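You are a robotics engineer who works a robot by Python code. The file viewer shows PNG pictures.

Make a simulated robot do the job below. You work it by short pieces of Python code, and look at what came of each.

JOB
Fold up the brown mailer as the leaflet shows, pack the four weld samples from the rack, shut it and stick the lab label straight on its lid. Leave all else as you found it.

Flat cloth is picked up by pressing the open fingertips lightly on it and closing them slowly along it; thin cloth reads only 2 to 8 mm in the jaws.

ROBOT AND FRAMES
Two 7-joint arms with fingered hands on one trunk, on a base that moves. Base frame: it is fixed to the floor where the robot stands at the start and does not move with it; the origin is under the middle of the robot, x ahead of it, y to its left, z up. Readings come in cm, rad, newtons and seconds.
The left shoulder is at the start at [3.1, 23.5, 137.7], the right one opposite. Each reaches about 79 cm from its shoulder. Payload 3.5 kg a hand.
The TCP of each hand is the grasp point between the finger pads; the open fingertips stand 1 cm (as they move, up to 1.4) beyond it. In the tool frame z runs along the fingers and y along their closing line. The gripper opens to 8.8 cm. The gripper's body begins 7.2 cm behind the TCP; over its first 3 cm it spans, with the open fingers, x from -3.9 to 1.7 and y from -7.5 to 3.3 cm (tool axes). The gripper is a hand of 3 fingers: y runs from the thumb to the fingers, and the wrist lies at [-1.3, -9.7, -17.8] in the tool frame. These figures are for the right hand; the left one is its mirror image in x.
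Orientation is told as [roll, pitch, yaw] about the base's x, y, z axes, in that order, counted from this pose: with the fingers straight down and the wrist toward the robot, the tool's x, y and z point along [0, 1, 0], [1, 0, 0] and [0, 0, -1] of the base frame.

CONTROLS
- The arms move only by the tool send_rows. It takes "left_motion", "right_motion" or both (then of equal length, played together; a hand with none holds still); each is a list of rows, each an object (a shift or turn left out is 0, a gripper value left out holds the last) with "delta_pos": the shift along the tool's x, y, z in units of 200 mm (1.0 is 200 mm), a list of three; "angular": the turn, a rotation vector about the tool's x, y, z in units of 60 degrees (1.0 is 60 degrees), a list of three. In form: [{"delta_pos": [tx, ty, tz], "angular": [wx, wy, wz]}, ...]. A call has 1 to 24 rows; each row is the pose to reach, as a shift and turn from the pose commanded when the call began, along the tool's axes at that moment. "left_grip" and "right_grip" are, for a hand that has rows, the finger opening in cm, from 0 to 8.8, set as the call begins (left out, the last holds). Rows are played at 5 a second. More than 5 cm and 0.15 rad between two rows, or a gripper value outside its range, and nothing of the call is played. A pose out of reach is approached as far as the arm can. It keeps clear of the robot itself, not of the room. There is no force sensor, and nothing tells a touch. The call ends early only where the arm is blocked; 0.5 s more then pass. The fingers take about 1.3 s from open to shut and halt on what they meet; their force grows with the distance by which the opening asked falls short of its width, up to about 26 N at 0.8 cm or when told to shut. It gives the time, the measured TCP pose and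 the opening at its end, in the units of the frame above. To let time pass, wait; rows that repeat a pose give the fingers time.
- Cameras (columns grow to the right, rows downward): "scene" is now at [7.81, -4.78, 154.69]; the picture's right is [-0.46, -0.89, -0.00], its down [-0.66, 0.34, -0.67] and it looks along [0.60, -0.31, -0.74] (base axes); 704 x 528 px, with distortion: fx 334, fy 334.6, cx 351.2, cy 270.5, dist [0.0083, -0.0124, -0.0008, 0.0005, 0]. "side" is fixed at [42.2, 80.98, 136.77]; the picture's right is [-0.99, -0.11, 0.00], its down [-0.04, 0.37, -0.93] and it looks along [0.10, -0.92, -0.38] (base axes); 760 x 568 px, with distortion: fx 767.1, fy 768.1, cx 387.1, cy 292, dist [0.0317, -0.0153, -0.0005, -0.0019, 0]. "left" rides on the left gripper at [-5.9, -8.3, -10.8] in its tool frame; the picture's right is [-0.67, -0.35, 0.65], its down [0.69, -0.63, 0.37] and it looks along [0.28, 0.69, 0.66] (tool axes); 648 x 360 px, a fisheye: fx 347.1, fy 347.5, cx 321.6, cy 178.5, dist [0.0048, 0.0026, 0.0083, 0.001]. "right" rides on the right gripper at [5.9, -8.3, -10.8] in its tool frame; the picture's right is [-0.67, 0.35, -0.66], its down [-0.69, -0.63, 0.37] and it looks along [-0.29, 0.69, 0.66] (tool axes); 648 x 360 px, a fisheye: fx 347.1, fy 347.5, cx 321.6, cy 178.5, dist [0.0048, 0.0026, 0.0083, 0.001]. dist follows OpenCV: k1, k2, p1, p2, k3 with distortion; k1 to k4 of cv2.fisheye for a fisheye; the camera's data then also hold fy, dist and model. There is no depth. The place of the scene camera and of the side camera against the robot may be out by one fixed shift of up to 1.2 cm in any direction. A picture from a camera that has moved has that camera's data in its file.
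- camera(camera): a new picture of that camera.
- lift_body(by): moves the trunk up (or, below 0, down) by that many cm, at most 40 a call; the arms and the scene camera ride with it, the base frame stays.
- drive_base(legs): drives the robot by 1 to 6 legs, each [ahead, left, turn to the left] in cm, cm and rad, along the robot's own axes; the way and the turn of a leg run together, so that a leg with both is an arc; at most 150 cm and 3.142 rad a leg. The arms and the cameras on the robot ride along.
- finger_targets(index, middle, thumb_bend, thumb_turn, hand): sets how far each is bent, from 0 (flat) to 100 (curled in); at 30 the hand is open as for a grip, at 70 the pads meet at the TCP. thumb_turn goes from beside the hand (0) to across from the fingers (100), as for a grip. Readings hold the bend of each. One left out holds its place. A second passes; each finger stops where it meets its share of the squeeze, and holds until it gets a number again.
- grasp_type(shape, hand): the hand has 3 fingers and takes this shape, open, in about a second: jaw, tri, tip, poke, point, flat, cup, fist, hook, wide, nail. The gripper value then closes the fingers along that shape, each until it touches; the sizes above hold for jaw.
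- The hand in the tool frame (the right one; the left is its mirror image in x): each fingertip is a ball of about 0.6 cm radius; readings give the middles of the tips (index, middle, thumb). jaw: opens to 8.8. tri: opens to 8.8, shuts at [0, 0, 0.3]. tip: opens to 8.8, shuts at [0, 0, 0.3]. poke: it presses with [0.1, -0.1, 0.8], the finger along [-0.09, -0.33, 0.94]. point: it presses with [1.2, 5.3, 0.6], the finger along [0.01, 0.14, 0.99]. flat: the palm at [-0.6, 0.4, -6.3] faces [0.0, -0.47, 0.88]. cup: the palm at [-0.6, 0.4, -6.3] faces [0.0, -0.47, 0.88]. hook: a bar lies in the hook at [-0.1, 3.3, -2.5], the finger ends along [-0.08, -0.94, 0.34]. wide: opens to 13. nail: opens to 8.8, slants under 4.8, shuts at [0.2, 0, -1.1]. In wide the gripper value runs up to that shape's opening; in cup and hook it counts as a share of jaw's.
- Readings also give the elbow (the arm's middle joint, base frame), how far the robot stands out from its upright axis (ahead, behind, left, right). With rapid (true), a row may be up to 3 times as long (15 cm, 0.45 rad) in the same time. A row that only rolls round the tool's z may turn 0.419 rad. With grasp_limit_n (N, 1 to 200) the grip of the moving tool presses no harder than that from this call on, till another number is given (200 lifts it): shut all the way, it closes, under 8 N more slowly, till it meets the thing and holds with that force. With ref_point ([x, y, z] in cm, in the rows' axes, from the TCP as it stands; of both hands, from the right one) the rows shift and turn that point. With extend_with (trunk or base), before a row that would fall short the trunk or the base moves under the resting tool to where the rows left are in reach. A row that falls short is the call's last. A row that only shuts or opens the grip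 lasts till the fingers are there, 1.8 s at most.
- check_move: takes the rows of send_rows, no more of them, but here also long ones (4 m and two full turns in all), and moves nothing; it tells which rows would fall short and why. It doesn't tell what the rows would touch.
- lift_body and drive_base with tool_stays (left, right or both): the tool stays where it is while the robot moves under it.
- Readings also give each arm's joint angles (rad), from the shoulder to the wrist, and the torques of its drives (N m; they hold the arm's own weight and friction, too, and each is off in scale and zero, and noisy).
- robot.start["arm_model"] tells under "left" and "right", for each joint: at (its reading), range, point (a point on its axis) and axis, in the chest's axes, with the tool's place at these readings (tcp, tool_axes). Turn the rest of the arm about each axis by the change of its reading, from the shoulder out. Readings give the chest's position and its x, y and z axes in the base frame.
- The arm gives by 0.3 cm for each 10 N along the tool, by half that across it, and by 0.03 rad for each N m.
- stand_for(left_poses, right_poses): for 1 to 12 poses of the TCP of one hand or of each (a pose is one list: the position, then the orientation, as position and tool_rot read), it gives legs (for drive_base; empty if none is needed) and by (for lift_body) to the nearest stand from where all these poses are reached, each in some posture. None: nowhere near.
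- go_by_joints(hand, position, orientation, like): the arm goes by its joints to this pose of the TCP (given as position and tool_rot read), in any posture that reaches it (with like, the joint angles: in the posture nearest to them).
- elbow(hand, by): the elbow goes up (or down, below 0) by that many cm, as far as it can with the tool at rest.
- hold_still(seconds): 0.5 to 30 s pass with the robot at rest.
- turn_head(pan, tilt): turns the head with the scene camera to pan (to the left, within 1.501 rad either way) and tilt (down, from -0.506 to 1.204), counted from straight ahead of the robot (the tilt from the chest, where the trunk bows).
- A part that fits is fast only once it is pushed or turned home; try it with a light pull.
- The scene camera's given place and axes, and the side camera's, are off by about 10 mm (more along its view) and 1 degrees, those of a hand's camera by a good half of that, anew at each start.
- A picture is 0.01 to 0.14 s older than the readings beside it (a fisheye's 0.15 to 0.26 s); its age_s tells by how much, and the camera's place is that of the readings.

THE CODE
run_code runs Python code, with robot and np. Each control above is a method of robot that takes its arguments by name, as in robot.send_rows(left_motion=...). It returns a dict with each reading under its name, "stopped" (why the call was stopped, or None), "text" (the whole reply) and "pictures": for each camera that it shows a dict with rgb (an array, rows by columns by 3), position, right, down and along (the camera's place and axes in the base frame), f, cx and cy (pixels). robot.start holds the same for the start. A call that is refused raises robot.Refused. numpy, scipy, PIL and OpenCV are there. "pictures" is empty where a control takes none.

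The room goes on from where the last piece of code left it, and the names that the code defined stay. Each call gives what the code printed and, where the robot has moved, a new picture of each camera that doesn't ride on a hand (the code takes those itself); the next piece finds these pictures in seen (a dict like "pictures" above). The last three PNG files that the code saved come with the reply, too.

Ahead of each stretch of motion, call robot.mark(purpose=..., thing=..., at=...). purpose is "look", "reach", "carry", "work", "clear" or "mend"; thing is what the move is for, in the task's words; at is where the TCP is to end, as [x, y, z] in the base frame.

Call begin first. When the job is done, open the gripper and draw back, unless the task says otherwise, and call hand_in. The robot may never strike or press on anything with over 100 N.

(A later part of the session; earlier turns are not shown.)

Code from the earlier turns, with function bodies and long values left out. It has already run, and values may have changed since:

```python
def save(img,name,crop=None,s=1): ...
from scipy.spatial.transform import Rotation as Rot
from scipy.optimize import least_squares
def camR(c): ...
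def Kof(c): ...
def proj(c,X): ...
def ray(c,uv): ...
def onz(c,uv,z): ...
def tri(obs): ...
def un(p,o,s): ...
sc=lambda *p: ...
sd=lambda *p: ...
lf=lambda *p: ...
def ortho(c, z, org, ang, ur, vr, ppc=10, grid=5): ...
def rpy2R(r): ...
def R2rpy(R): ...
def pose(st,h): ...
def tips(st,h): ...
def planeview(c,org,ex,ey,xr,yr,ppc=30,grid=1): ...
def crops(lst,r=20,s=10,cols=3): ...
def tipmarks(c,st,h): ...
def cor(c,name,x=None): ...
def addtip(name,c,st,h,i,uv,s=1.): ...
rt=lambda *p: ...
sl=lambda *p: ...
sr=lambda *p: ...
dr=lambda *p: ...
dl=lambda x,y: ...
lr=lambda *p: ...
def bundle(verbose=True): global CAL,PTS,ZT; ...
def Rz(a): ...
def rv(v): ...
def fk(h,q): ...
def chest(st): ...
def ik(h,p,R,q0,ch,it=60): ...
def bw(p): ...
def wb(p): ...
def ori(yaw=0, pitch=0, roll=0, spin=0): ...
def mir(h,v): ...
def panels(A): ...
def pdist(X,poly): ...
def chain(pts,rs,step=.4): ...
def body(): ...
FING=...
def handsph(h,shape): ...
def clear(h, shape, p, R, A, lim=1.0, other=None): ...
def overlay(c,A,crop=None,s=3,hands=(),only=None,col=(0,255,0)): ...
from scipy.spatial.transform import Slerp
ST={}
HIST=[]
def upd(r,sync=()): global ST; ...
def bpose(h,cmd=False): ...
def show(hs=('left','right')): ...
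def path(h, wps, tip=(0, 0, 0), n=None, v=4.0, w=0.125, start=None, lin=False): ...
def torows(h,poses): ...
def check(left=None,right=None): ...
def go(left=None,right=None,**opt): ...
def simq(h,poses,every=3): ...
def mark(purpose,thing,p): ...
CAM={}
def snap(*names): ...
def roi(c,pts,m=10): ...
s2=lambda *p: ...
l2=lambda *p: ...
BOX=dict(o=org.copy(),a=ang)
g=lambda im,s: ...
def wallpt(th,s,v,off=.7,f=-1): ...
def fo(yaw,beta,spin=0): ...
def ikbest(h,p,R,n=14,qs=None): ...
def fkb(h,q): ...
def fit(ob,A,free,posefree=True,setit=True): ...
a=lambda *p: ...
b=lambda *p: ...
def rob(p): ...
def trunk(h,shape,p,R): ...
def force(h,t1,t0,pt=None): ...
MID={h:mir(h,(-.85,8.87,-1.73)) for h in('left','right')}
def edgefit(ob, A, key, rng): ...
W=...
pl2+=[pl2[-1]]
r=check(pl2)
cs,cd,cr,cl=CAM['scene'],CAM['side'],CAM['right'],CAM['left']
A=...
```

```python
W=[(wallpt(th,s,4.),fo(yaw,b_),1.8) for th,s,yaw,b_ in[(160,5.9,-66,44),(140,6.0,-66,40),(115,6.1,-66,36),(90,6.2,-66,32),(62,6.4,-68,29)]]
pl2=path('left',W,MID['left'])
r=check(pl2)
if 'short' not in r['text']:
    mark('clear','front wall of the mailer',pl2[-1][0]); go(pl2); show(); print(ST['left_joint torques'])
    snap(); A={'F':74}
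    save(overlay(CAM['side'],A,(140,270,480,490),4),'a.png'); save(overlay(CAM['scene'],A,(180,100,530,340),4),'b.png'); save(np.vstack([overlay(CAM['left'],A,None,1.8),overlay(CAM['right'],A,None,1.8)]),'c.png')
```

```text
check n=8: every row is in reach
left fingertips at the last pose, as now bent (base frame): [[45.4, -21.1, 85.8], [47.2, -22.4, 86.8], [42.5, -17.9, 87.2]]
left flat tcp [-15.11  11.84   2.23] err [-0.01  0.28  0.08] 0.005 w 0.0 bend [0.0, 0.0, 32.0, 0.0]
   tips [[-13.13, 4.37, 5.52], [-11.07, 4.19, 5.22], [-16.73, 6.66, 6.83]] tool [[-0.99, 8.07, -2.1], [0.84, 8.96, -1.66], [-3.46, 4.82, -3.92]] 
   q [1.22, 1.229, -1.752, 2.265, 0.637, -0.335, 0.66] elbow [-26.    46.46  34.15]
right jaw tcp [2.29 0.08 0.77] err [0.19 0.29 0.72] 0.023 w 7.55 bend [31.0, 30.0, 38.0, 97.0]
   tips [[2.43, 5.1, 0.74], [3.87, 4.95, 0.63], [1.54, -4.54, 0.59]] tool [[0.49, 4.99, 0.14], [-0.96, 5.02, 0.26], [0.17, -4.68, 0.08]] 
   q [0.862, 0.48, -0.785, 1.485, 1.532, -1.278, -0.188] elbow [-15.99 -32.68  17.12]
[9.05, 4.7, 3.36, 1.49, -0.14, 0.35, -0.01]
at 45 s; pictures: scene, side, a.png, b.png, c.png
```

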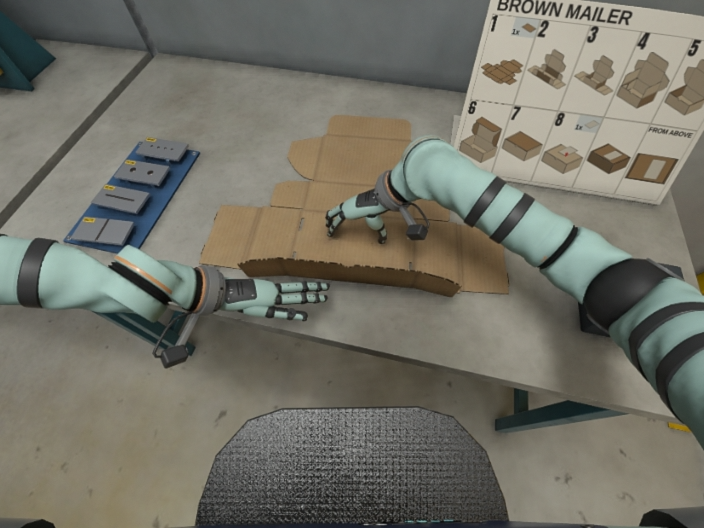

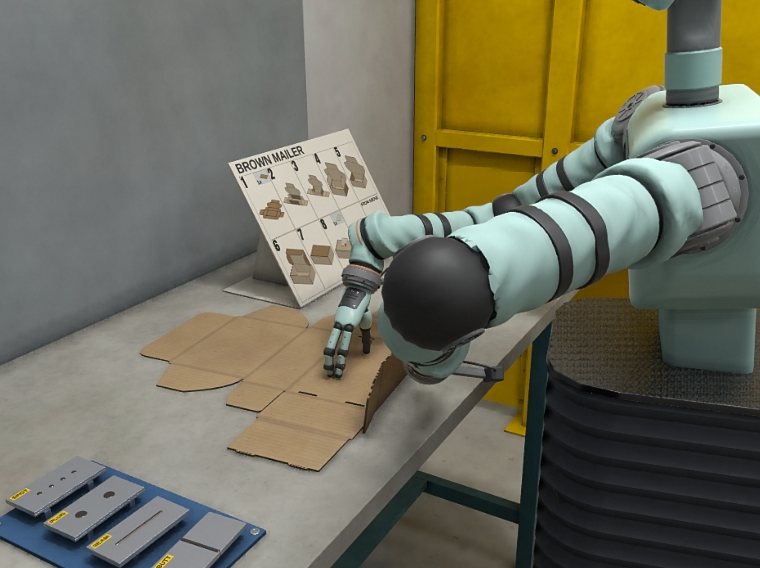

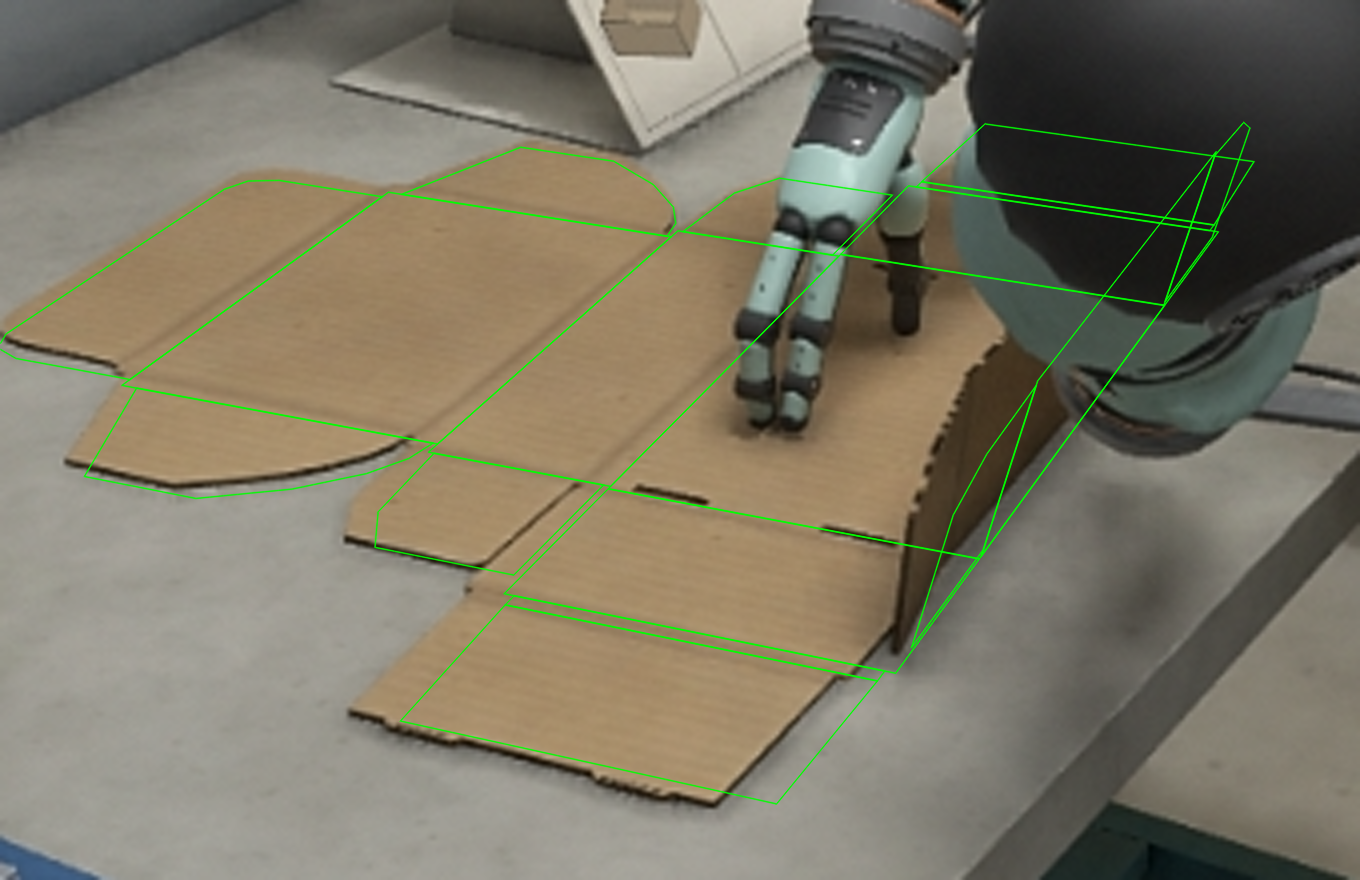

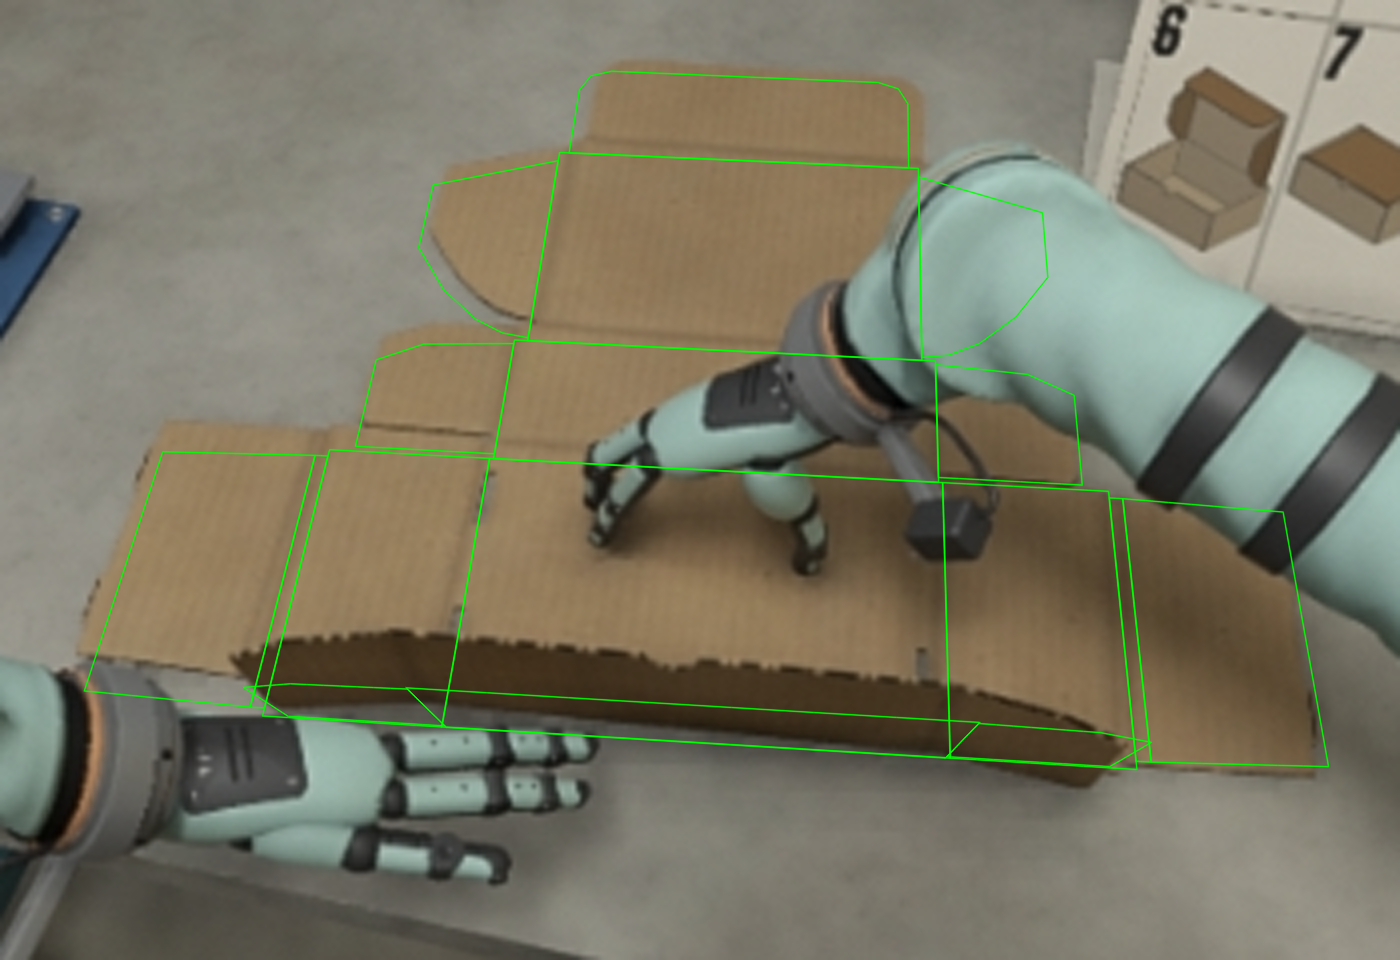

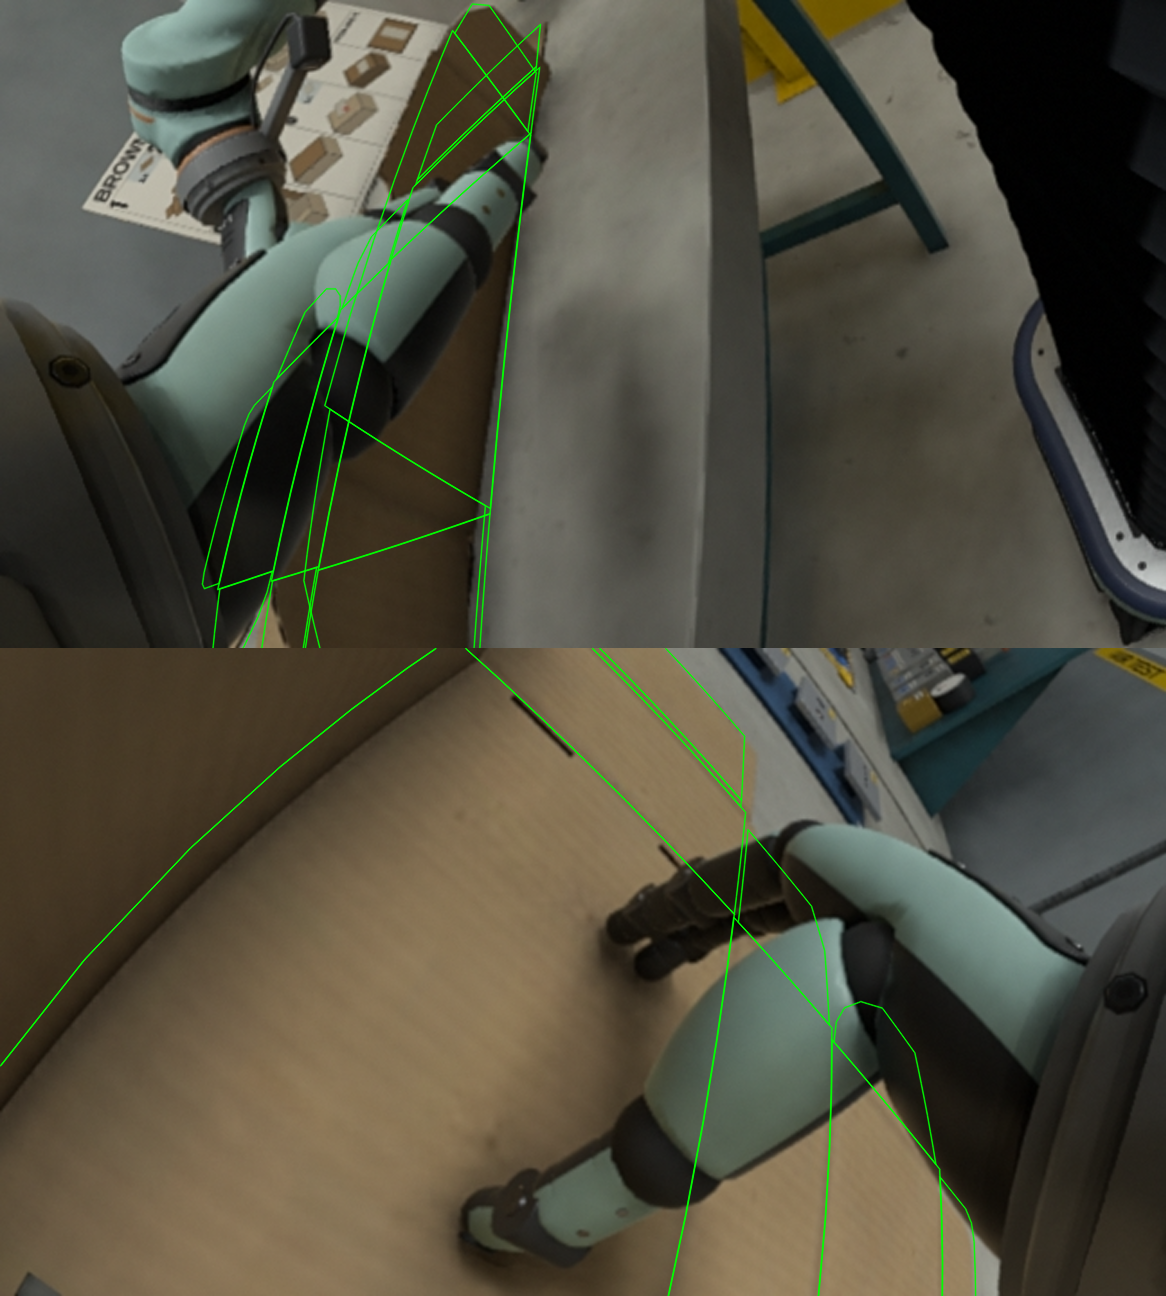

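```python
cs,cd,cr,cl=CAM['scene'],CAM['side'],CAM['right'],CAM['left']
A=fit([(cd,'iL',2,b(349,711)),(cd,'iL',3,b(717,803)),(cd,'dL',5,b(66,461)),(cd,'base',2,b(579,484)),(cd,'dR',5,b(518,143)),(cd,'eFL',2,b(910,514)),(cd,'eFL',1,b(896,652)),
  (cs,'eFR',2,a(1125,744)),(cs,'eFR',1,a(1091,786)),(cs,'iR',3,a(1315,776)),(cs,'eFL',2,a(232,658)),(cs,'iL',2,a(167,421)),(cs,'iL',3,a(79,651)),(cs,'dL',5,a(446,166)),(cs,'F',2,a(408,629)),(cs,'F',3,a(968,685))],{'F':85,'eFL':-15,'eFR':-15},['F','eFL','eFR'])
save(overlay(cs,A,(180,100,530,340),4),'b.png'); print(BOX); show(); print([h['clock'] for h in HIST])
```

```text
shift [0.77 0.37 0.  ] turn -2.19 {'F': 83.0, 'eFL': -9.3, 'eFR': -9.5} res [0.5 0.4 0.7 0.1 1.8 0.4 1.4 1.3 0.4 1.2 0.7 0.9 1.2 0.7 2.6 2. ]
{'o': array([ 57.91, -28.21,  80.32]), 'a': np.float64(-0.28064969613062696)}
left flat tcp [-16.3   10.86   2.23] err [-0.02  0.28  0.08] 0.005 w 0.0 bend [0.0, 0.0, 32.0, 0.0]
   tips [[-14.03, 3.47, 5.52], [-11.98, 3.37, 5.22], [-17.73, 5.62, 6.83]] tool [[-0.99, 8.07, -2.1], [0.84, 8.96, -1.66], [-3.46, 4.82, -3.92]] 
   q [1.22, 1.229, -1.752, 2.265, 0.637, -0.335, 0.66] elbow [-28.51  45.03  34.15]
right jaw tcp [ 1.54 -0.23  0.77] err [0.18 0.3  0.72] 0.023 w 7.55 bend [31.0, 30.0, 38.0, 97.0]
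   tips [[1.48, 4.79, 0.74], [2.93, 4.7, 0.63], [0.96, -4.87, 0.59]] tool [[0.49, 4.99, 0.14], [-0.96, 5.02, 0.26], [0.17, -4.68, 0.08]] 
   q [0.862, 0.48, -0.785, 1.485, 1.532, -1.278, -0.188] elbow [-15.48 -33.67  17.12]
[18.8, 20.1, 23.1, 24.2, 27.0, 30.8, 33.7, 35.4, 40.1, 44.6]
at 45 s; pictures: b.png
```

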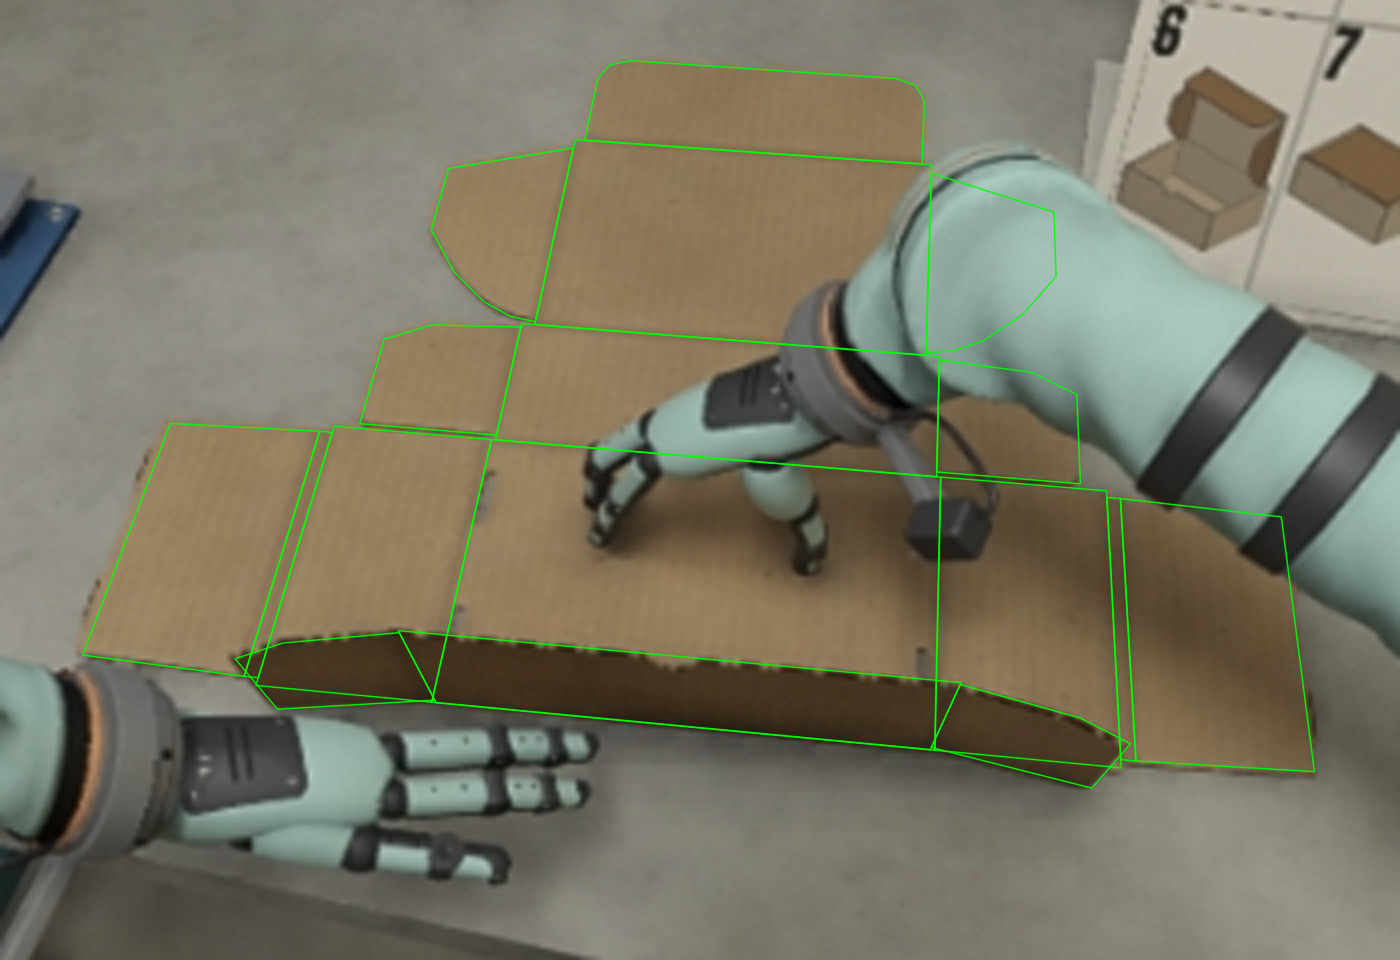

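```python
def conv(F,p,R=None):
    q=wb(F['o']+Rz(F['a'])@np.array(p,float)); return q if R is None else (q,Rz(F['a']-BOX['a'])@R)
def Rx(d): return Rot.from_euler('x',d,degrees=True).as_matrix()
def Ry(d): return Rot.from_euler('y',d,degrees=True).as_matrix()
def jawshape(w):
    t=np.clip((8.8-w)/8.8,0,1); o=FING['jaw']
    s=dict(index=[(1.1,2.3,-6.6),(.8,2.3,-2.9),(.6,1.45,-.8),(.5,.6,.3)],middle=[(-1.4,2.8,-6.7),(-1.1,3.5,-2.5),(-.95,2.0,-.4),(-.87,.6,.3)],thumb=[(.6,-2.2,-7.5),(.3,-2.7,-4.2),(.1,-2.0,-1.4),(0,-.7,.3)])
    n='jaw%g'%w; FING[n]={k:[tuple(np.array(p)*(1-t)+np.array(q)*t) for p,q in zip(o[k],s[k])] for k in o}; return n
BN=dict(o=np.array([51.6,-26.0,80.32]),a=np.radians(-1.5))
RP=ori(0,-7); pin=wallpt(83,5.3,4.,0)
WR=[((0,0,6),ori(72,0),3),((-5,2.5,11),ori(28,-4)),(pin+[-.6,0,4.6],RP,3)]
WL=[((-14,13,9),fo(-70,28)),(conv(BN,(-2,24,12)),fo(-68,26)),conv(BN,(12.5,26,9),fo(-90,24))]
n=16
pr=path('right',WR,n=n); pl=path('left',WL,MID['left'],n=n)
for a_,b_ in zip(pl,pr):
    c=clear('left','flat',*a_,A,1.2,('right','jaw')+b_),clear('right',jawshape(6),*b_,A,.8),trunk('right','jaw',*b_)
    if any(c): print(b_[0],c)
pr2=path('right',[(pin,RP,1.6)],start=pr[-1])
# carry: the same grip in the new frame, rolled about the right ear's foot
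piv=np.array([0,-18,0.]); ROLL=12
pN,RN=conv(BN,piv+Rx(ROLL)@(pin-piv),Rx(ROLL)@RP)
pr3=path('right',[((pin+pN)/2+[0,0,.8],Slerp([0,1],Rot.from_matrix([RP,RN]))(.5).as_matrix(),1.2),(pN,RN,1.2)],start=pr2[-1])
print(len(pr2),len(pr3),pN,trunk('right','jaw',pN,RN)); check(pl,pr); check(None,pr[3::4]+pr2+pr3)
pl3=path('left',[conv(BN,(14,21,2.5),fo(-90,20)),conv(BN,(14,9,1.6),fo(-90,20))],MID['left'],start=pl[-1]); check(pl[3::4]+pl3); simq('left',pl+pl3,5)
```

```text
3 8 [-15.17   0.69   9.63] []
check n=16: every row is in reach
left fingertips at the last pose, as now bent (base frame): [[63.1, 0.7, 89.6], [65.0, -0.3, 89.3], [60.8, 4.4, 90.6]]
right fingertips at the last pose, as now bent (base frame): [[55.6, -22.8, 90.5], [55.3, -24.1, 90.3], [46.3, -20.5, 89.4]]
check n=15: every row is in reach
right fingertips at the last pose, as now bent (base frame): [[48.6, -23.0, 90.5], [48.6, -24.3, 90.0], [39.1, -22.9, 89.3]]
check n=10: every row is in reach
left fingertips at the last pose, as now bent (base frame): [[64.1, -16.4, 82.1], [66.0, -17.3, 81.9], [61.8, -12.6, 82.9]]
left 0 [ 1.29  1.29 -1.83  2.28  0.66 -0.25  0.59] e0.0 elb [-29.  46.  36.] wr [-20.  25.  19.]
left 5 [ 1.88  1.52 -2.55  2.19  0.17  0.34  0.69] e0.0 elb [-34.  47.  46.] wr [-21.  36.  23.]
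left 10 [ 1.86  1.69 -2.51  1.95 -0.25  0.76  0.81] e0.0 elb [-39.  48.  45.] wr [-21.  46.  24.]
left 15 [ 1.57  1.22 -2.29  1.23 -0.12  1.22  0.57] e0.0 elb [-26.  44.  40.] wr [-6. 50. 20.]
left 20 [ 1.4   0.89 -2.15  1.1   0.09  1.02  0.6 ] e0.0 elb [-21.  39.  33.] wr [-1. 39. 11.]
left 21 [ 1.42  0.84 -2.13  1.14  0.14  0.91  0.65] e0.0 elb [-20.  37.  33.] wr [-1. 35. 11.]
at 47 s; pictures: scene, side
```

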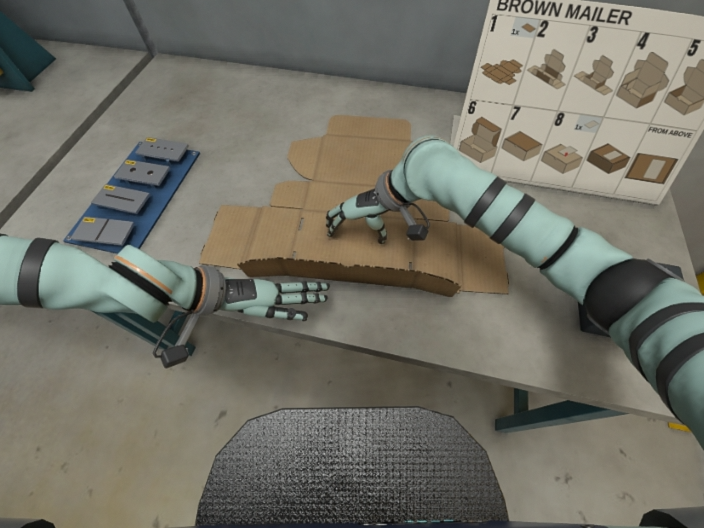

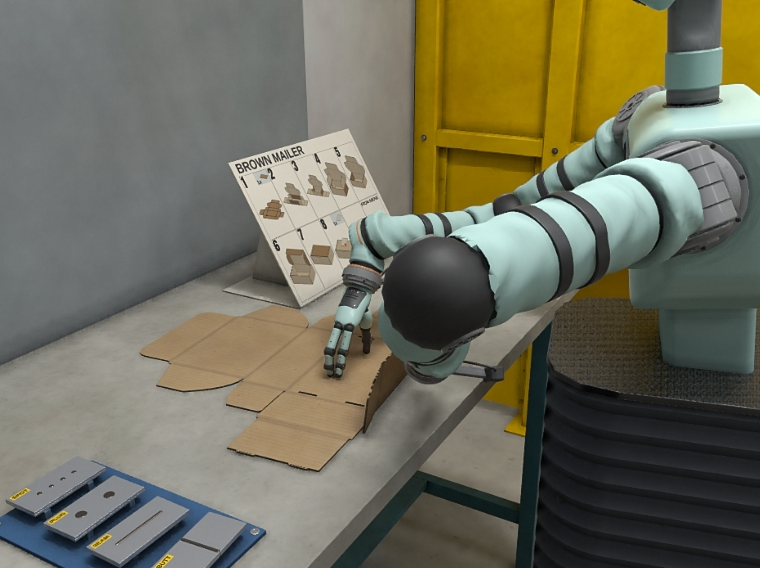

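```python
mark('reach','front wall of the mailer',pin)
prr=pr+pr2; pll=path('left',WL,MID['left'],n=len(prr))
r=go(pll,prr,right_grip=4.5); show(); snap()
save(overlay(CAM['side'],A,(140,200,480,490),4),'a.png'); save(np.vstack([overlay(CAM['left'],A,None,1.8),overlay(CAM['right'],A,None,1.8)]),'c.png')
```

```text
left flat tcp [-3.88 36.55  5.26] err [0.12 0.15 0.06] 0.003 w 0.0 bend [0.0, 0.0, 32.0, 0.0]
   tips [[-3.0, 29.19, 9.21], [-0.98, 28.71, 8.99], [-6.29, 32.04, 10.21]] tool [[-0.99, 8.07, -2.1], [0.84, 8.96, -1.66], [-3.46, 4.82, -3.92]] 
   q [1.457, 1.278, -2.073, 1.229, -0.298, 1.218, 0.677] elbow [-28.44  44.95  38.54]
right jaw tcp [-8.01  4.13  5.02] err [ 0.13  0.13 -0.14] 0.002 w 4.41 bend [50.0, 50.0, 50.0, 100.0]
   tips [[-5.06, 4.64, 5.1], [-5.14, 3.2, 5.02], [-10.8, 4.13, 4.41]] tool [[0.51, 2.94, 0.28], [-0.93, 2.85, 0.35], [0.01, -2.84, 0.27]] 
   q [0.761, 0.138, -1.054, 1.915, 0.794, -2.442, 2.255] elbow [-20.38 -24.5   12.47]
at 52 s; pictures: scene, side, a.png, c.png
```

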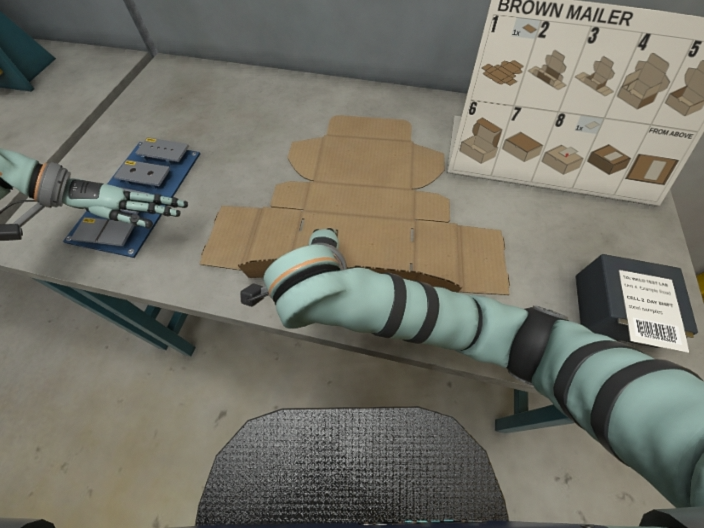

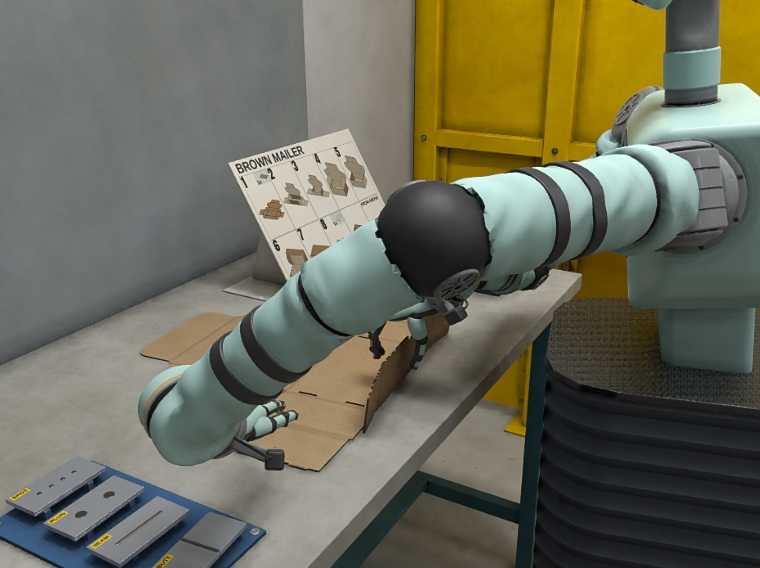

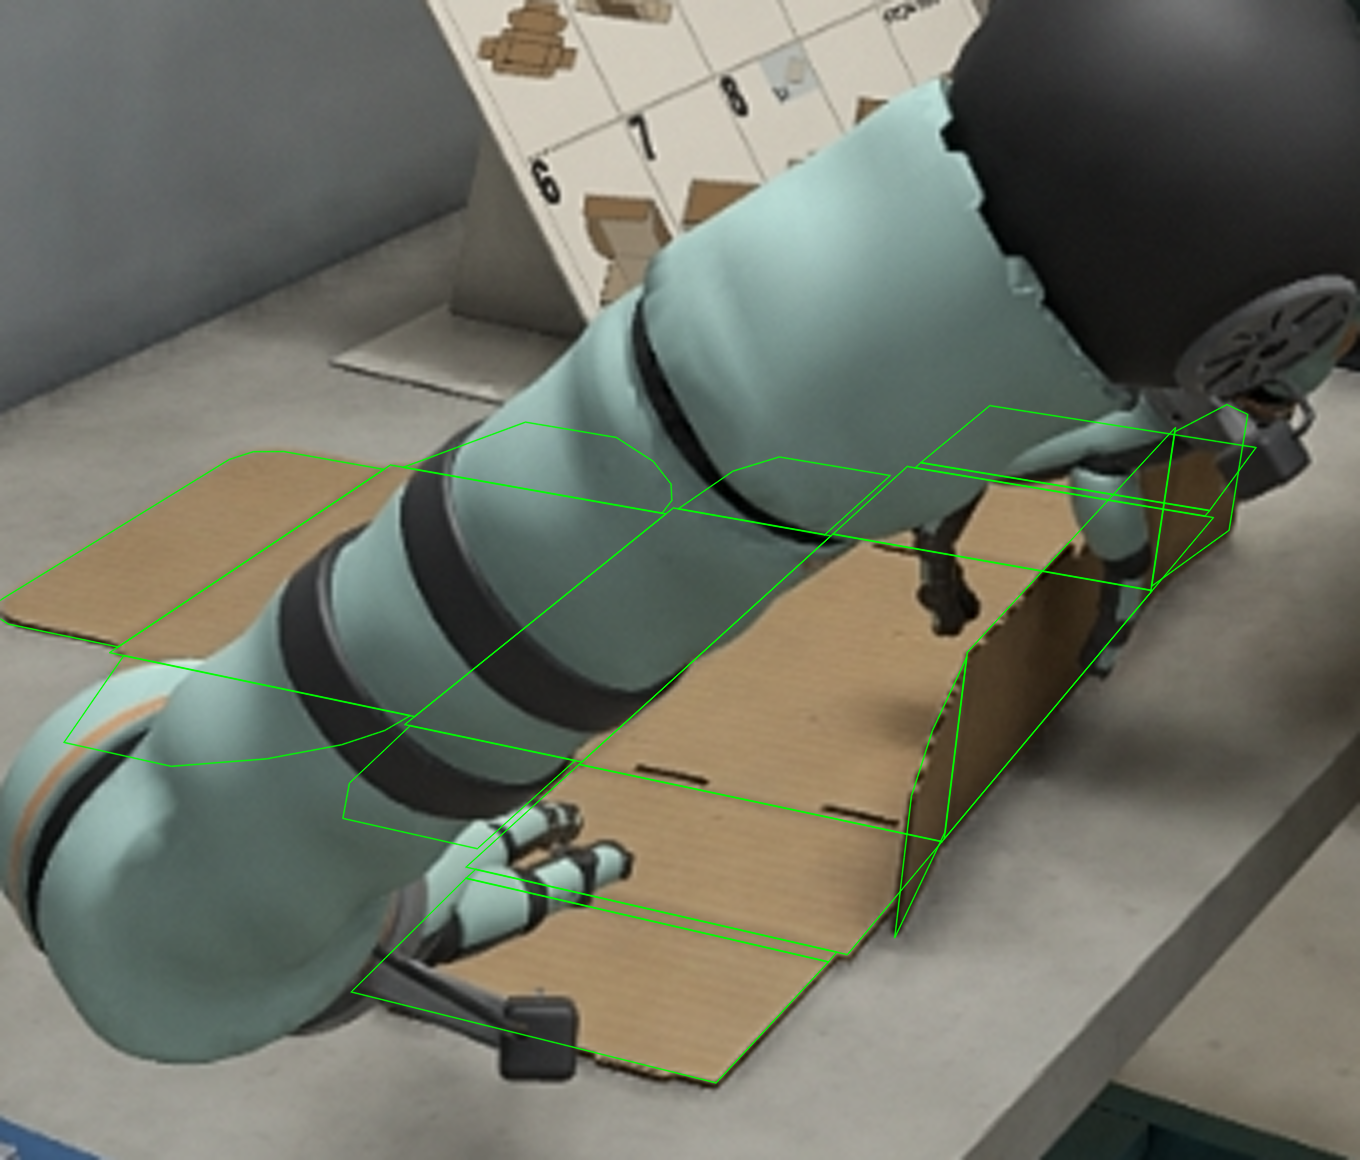

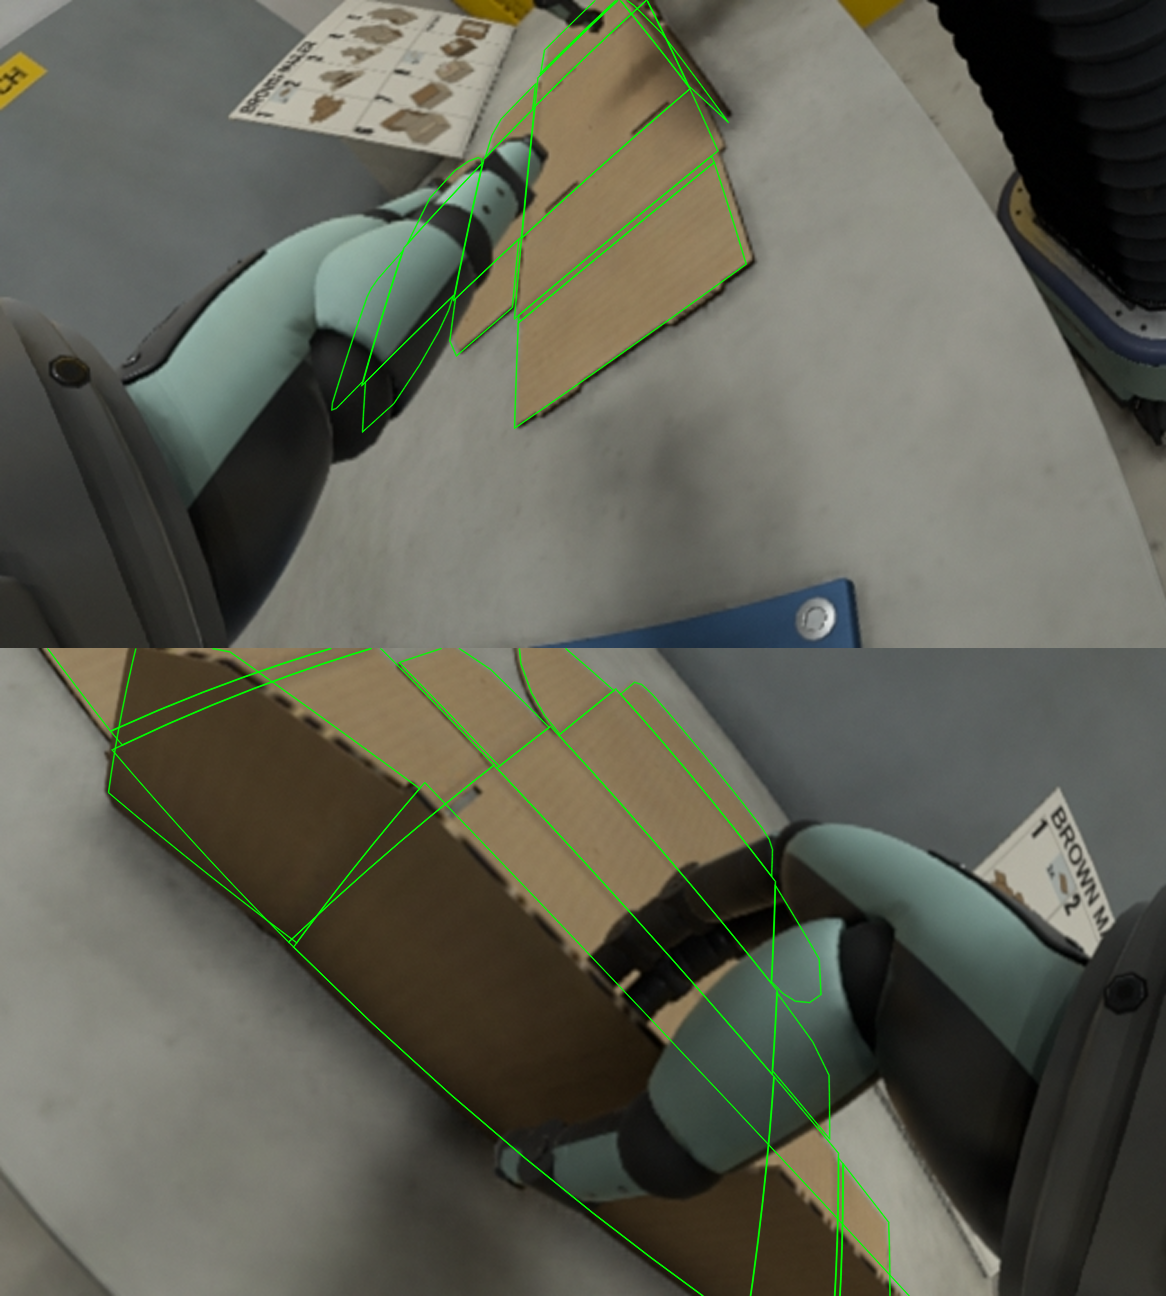

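```python
p,R=bpose('right',True)
go(None,[(p,R)],right_grip=0); print(ST['right_gripper_width'],ST['right_fingertips'])
pr3=path('right',[((pin+pN)/2+[0,0,.8],Slerp([0,1],Rot.from_matrix([RP,RN]))(.5).as_matrix(),1.0),(pN,RN,1.0)])
mark('carry','brown mailer',pN); go(None,pr3); BOLD=dict(BOX); BOX=dict(BN); show(); snap()
save(CAM['scene']['rgb'],'a.png',(150,100,530,360),3.6); save(np.vstack([overlay(CAM['left'],None,None,1.8),overlay(CAM['right'],None,None,1.8)]),'c.png')
```

```text
0.02 [[0.59, 0.37, 0.46], [-0.91, 0.46, 0.29], [-0.06, -0.82, 0.26]]
left flat tcp [11.78 34.29  5.26] err [0.13 0.09 0.06] 0.003 w 0.0 bend [0.0, 0.0, 32.0, 0.0]
   tips [[10.78, 26.94, 9.2], [12.61, 25.97, 8.99], [8.31, 30.53, 10.2]] tool [[-0.99, 8.07, -2.1], [0.84, 8.96, -1.66], [-3.46, 4.82, -3.92]] 
   q [1.464, 1.283, -2.073, 1.234, -0.3, 1.218, 0.681] elbow [-9.51 48.68 38.57]
right jaw tcp [-7.95  2.45  9.66] err [0.2  0.01 0.04] 0.004 w 0.02 bend [70.0, 71.0, 70.0, 100.0]
   tips [[-7.3, 3.08, 9.5], [-7.53, 1.57, 9.28], [-8.42, 2.61, 9.3]] tool [[0.58, 0.61, 0.37], [-0.94, 0.39, 0.24], [0.08, -0.52, 0.32]] 
   q [0.682, 0.361, -1.08, 2.396, 0.846, -2.328, 2.187] elbow [-21.48 -27.36  11.93]
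at 57 s; pictures: scene, side, a.png, c.png
```

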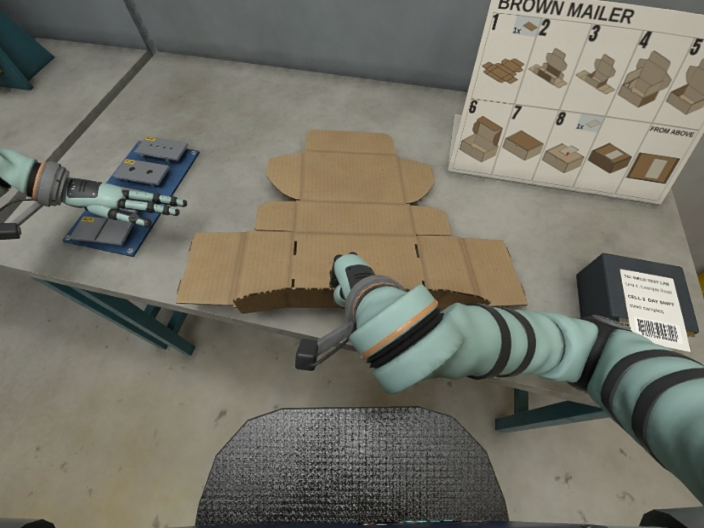

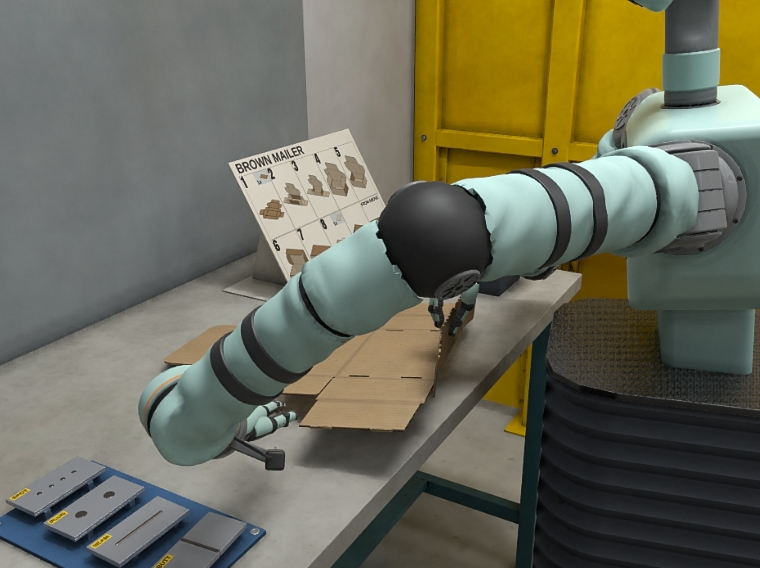

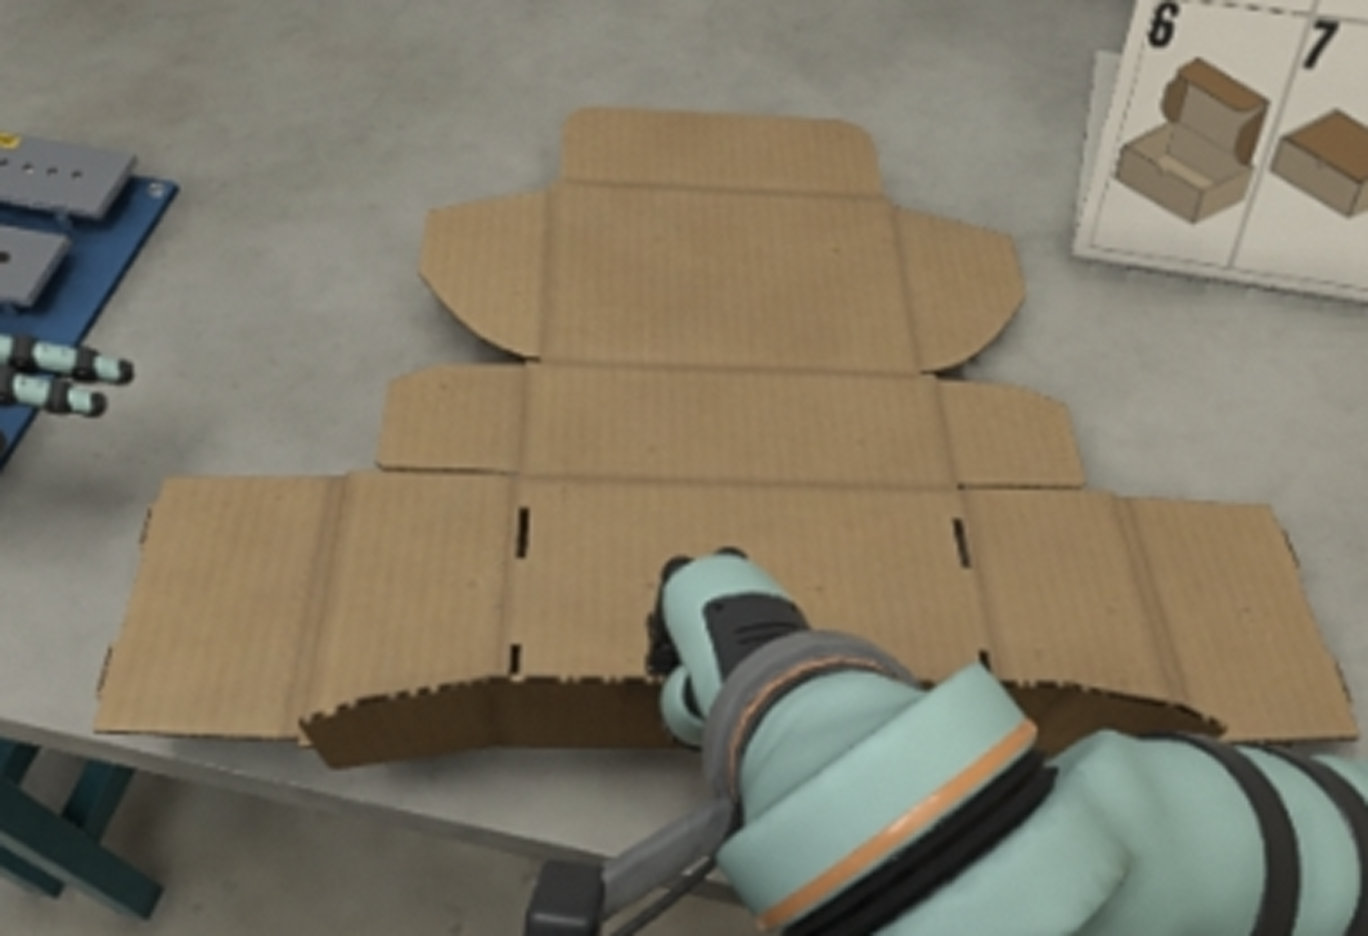

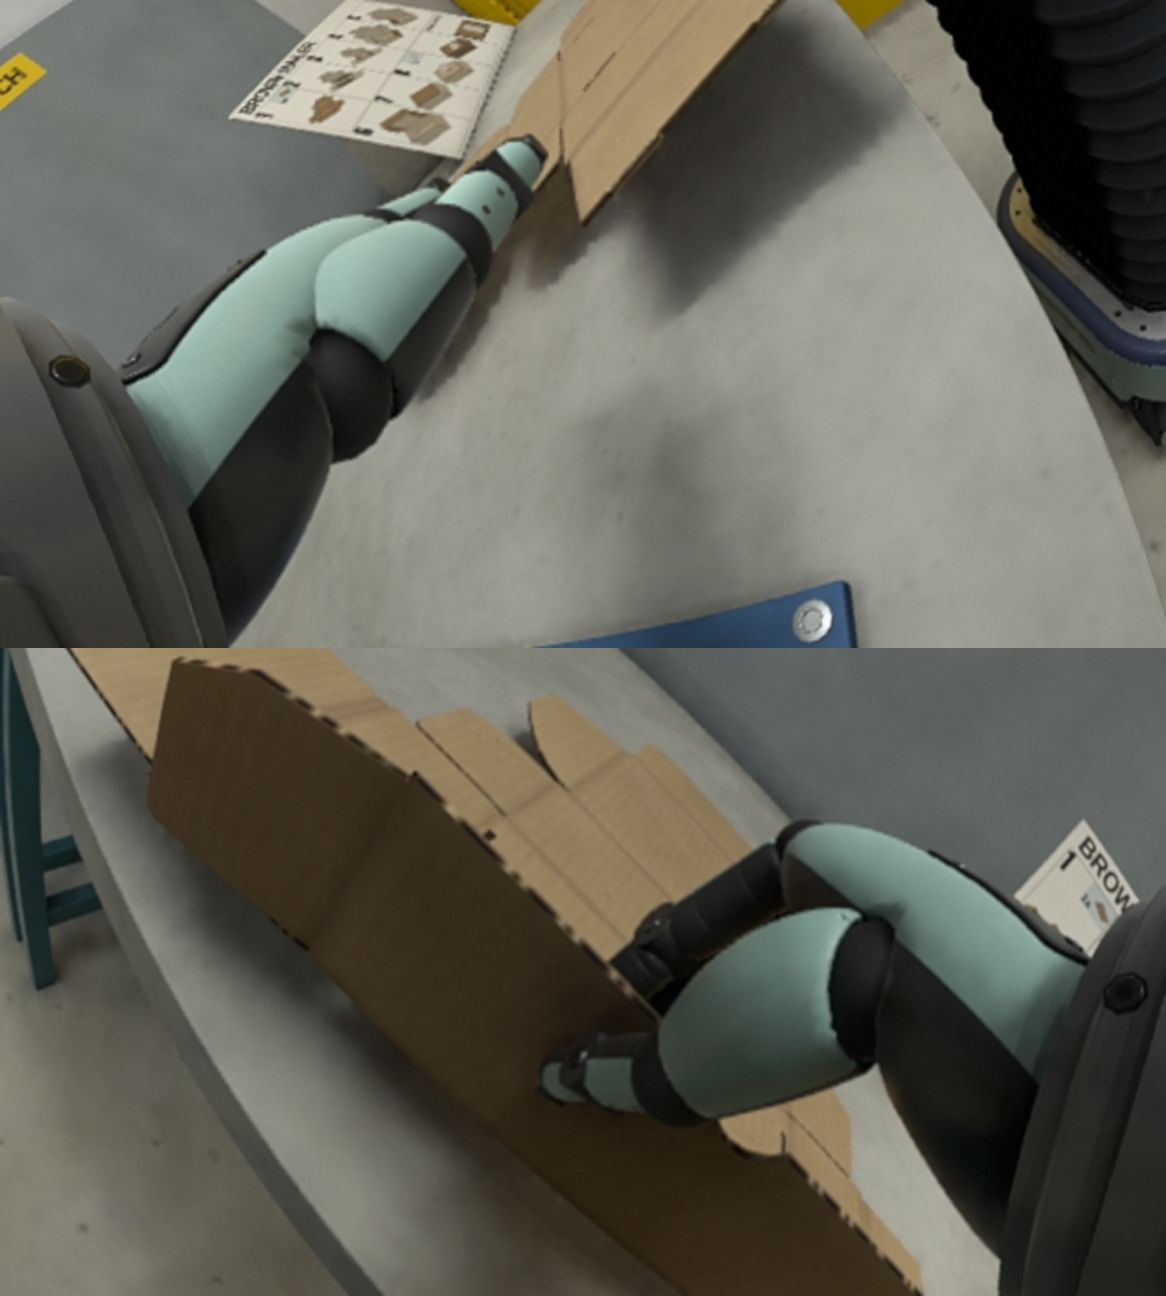

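```python
def fit6(ob,A,free,x0=None,onTable=()):
    x0=np.r_[np.zeros(6) if x0 is None else x0,[A.get(k,0) for k in free]]
    def PNs(x):
        R=Rot.from_euler('xyz',x[3:6],degrees=True).as_matrix()
        return {k:v@R.T+x[:3] for k,v in panels({**A,**dict(zip(free,x[6:]))}).items()}
    def f(x):
        PN=PNs(x); return np.r_[np.concatenate([proj(c,bw(PN[n][i]))[0]-uv for c,n,i,uv in ob]),(x-x0)*.01,[(PN[n][:,2].min()+.1)*10 for n in onTable]]
    s=least_squares(f,x0,loss='soft_l1'); x=s.x
    print('pos',x[:3],'rpy',x[3:6],dict(zip(free,x[6:].round(1).tolist())),'res',np.linalg.norm(s.fun[:2*len(ob)].reshape(-1,2),axis=1).round(1))
    return x,PNs(x)
cs,cd,cr,cl=CAM['scene'],CAM['side'],CAM['right'],CAM['left']
a3=lambda *p:un(p,(150,100),3.6); r2=lambda x,y:l2(x,y-648)
ob=[(cs,'iL',2,a3(165,478)),(cs,'iL',3,a3(96,730)),(cs,'iR',2,a3(1270,506)),(cs,'iR',3,a3(1356,739)),(cs,'base',2,a3(520,473)),(cs,'base',3,a3(960,488)),(cs,'lid',1,a3(540,359)),(cs,'lid',0,a3(921,373)),
(cs,'dL',5,a3(429,210)),(cs,'dR',5,a3(1011,236)),(cs,'eBL',1,a3(378,466)),(cs,'eBL',2,a3(390,381)),(cs,'eFL',2,a3(300,719)),(cs,'eFL',1,a3(331,768)),(cs,'tuck',1,a3(560,183)),(cs,'tuck',0,a3(884,197)),
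(cd,'iL',2,(299.5,425.5)),(cd,'iL',3,(405,429.5)),(cl,'iL',2,l2(582,222)),(cr,'eFL',2,r2(176,659)),(cr,'eFL',1,r2(147,804)),(cr,'base',1,r2(308,946)),(cr,'F',2,r2(417,772)),(cr,'eBL',1,r2(415,722)),(cr,'lid',1,r2(566,787))]
x,PN=fit6(ob,{'F':83,'eFL':-9.4,'eFR':-9.4},['F','B','lid','oL','oR'],[0,0,4,3,0,-8])
for k in('base','B','eBL','dL','tuck','iL','iR'): print(k,PN[k].round(1).tolist())
```

```text
pos [-0.41 -1.48  3.42] rpy [ 5.69  4.92 -6.11] {'F': 80.5, 'B': 1.9, 'lid': -0.4, 'oL': 0.1, 'oR': 1.1} res [0.5 0.8 0.5 0.4 2.  0.9 0.2 0.4 0.5 0.9 1.4 1.1 2.4 1.7 0.7 0.3 1.7 2.8 2.7 0.5 3.2 1.4 0.8 3.2 7. ]
base [[-9.1, -11.8, 2.9], [-6.6, 10.4, 5.1], [8.3, 8.8, 3.8], [5.7, -13.3, 1.6]]
B [[5.8, -13.1, 1.6], [8.3, 8.6, 3.8], [16.1, 7.7, 3.4], [13.5, -14.0, 1.2]]
eBL [[8.6, 8.6, 3.7], [9.4, 15.5, 4.4], [15.0, 14.9, 4.1], [16.0, 12.5, 3.8], [15.8, 7.8, 3.4]]
dL [[16.2, 7.0, 3.3], [16.6, 8.4, 3.4], [17.7, 9.9, 3.5], [19.9, 11.6, 3.6], [23.1, 13.1, 3.6], [28.0, 12.6, 3.3], [29.6, 5.6, 2.5]]
tuck [[28.0, -14.3, 0.4], [30.3, 4.9, 2.4], [35.7, 4.3, 2.1], [36.9, 3.7, 1.9], [37.3, 2.4, 1.8], [35.5, -13.4, 0.2], [34.8, -14.5, 0.1], [33.5, -14.9, 0.1]]
iL [[-5.2, 18.9, 5.9], [8.9, 17.4, 4.7], [9.5, 25.0, 5.5], [-4.0, 26.5, 6.7]]
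iR [[-9.7, -20.4, 2.1], [4.4, -21.9, 0.9], [3.2, -29.4, 0.3], [-10.3, -28.0, 1.5]]
at 57 s; pictures: none, as the robot has not moved
```

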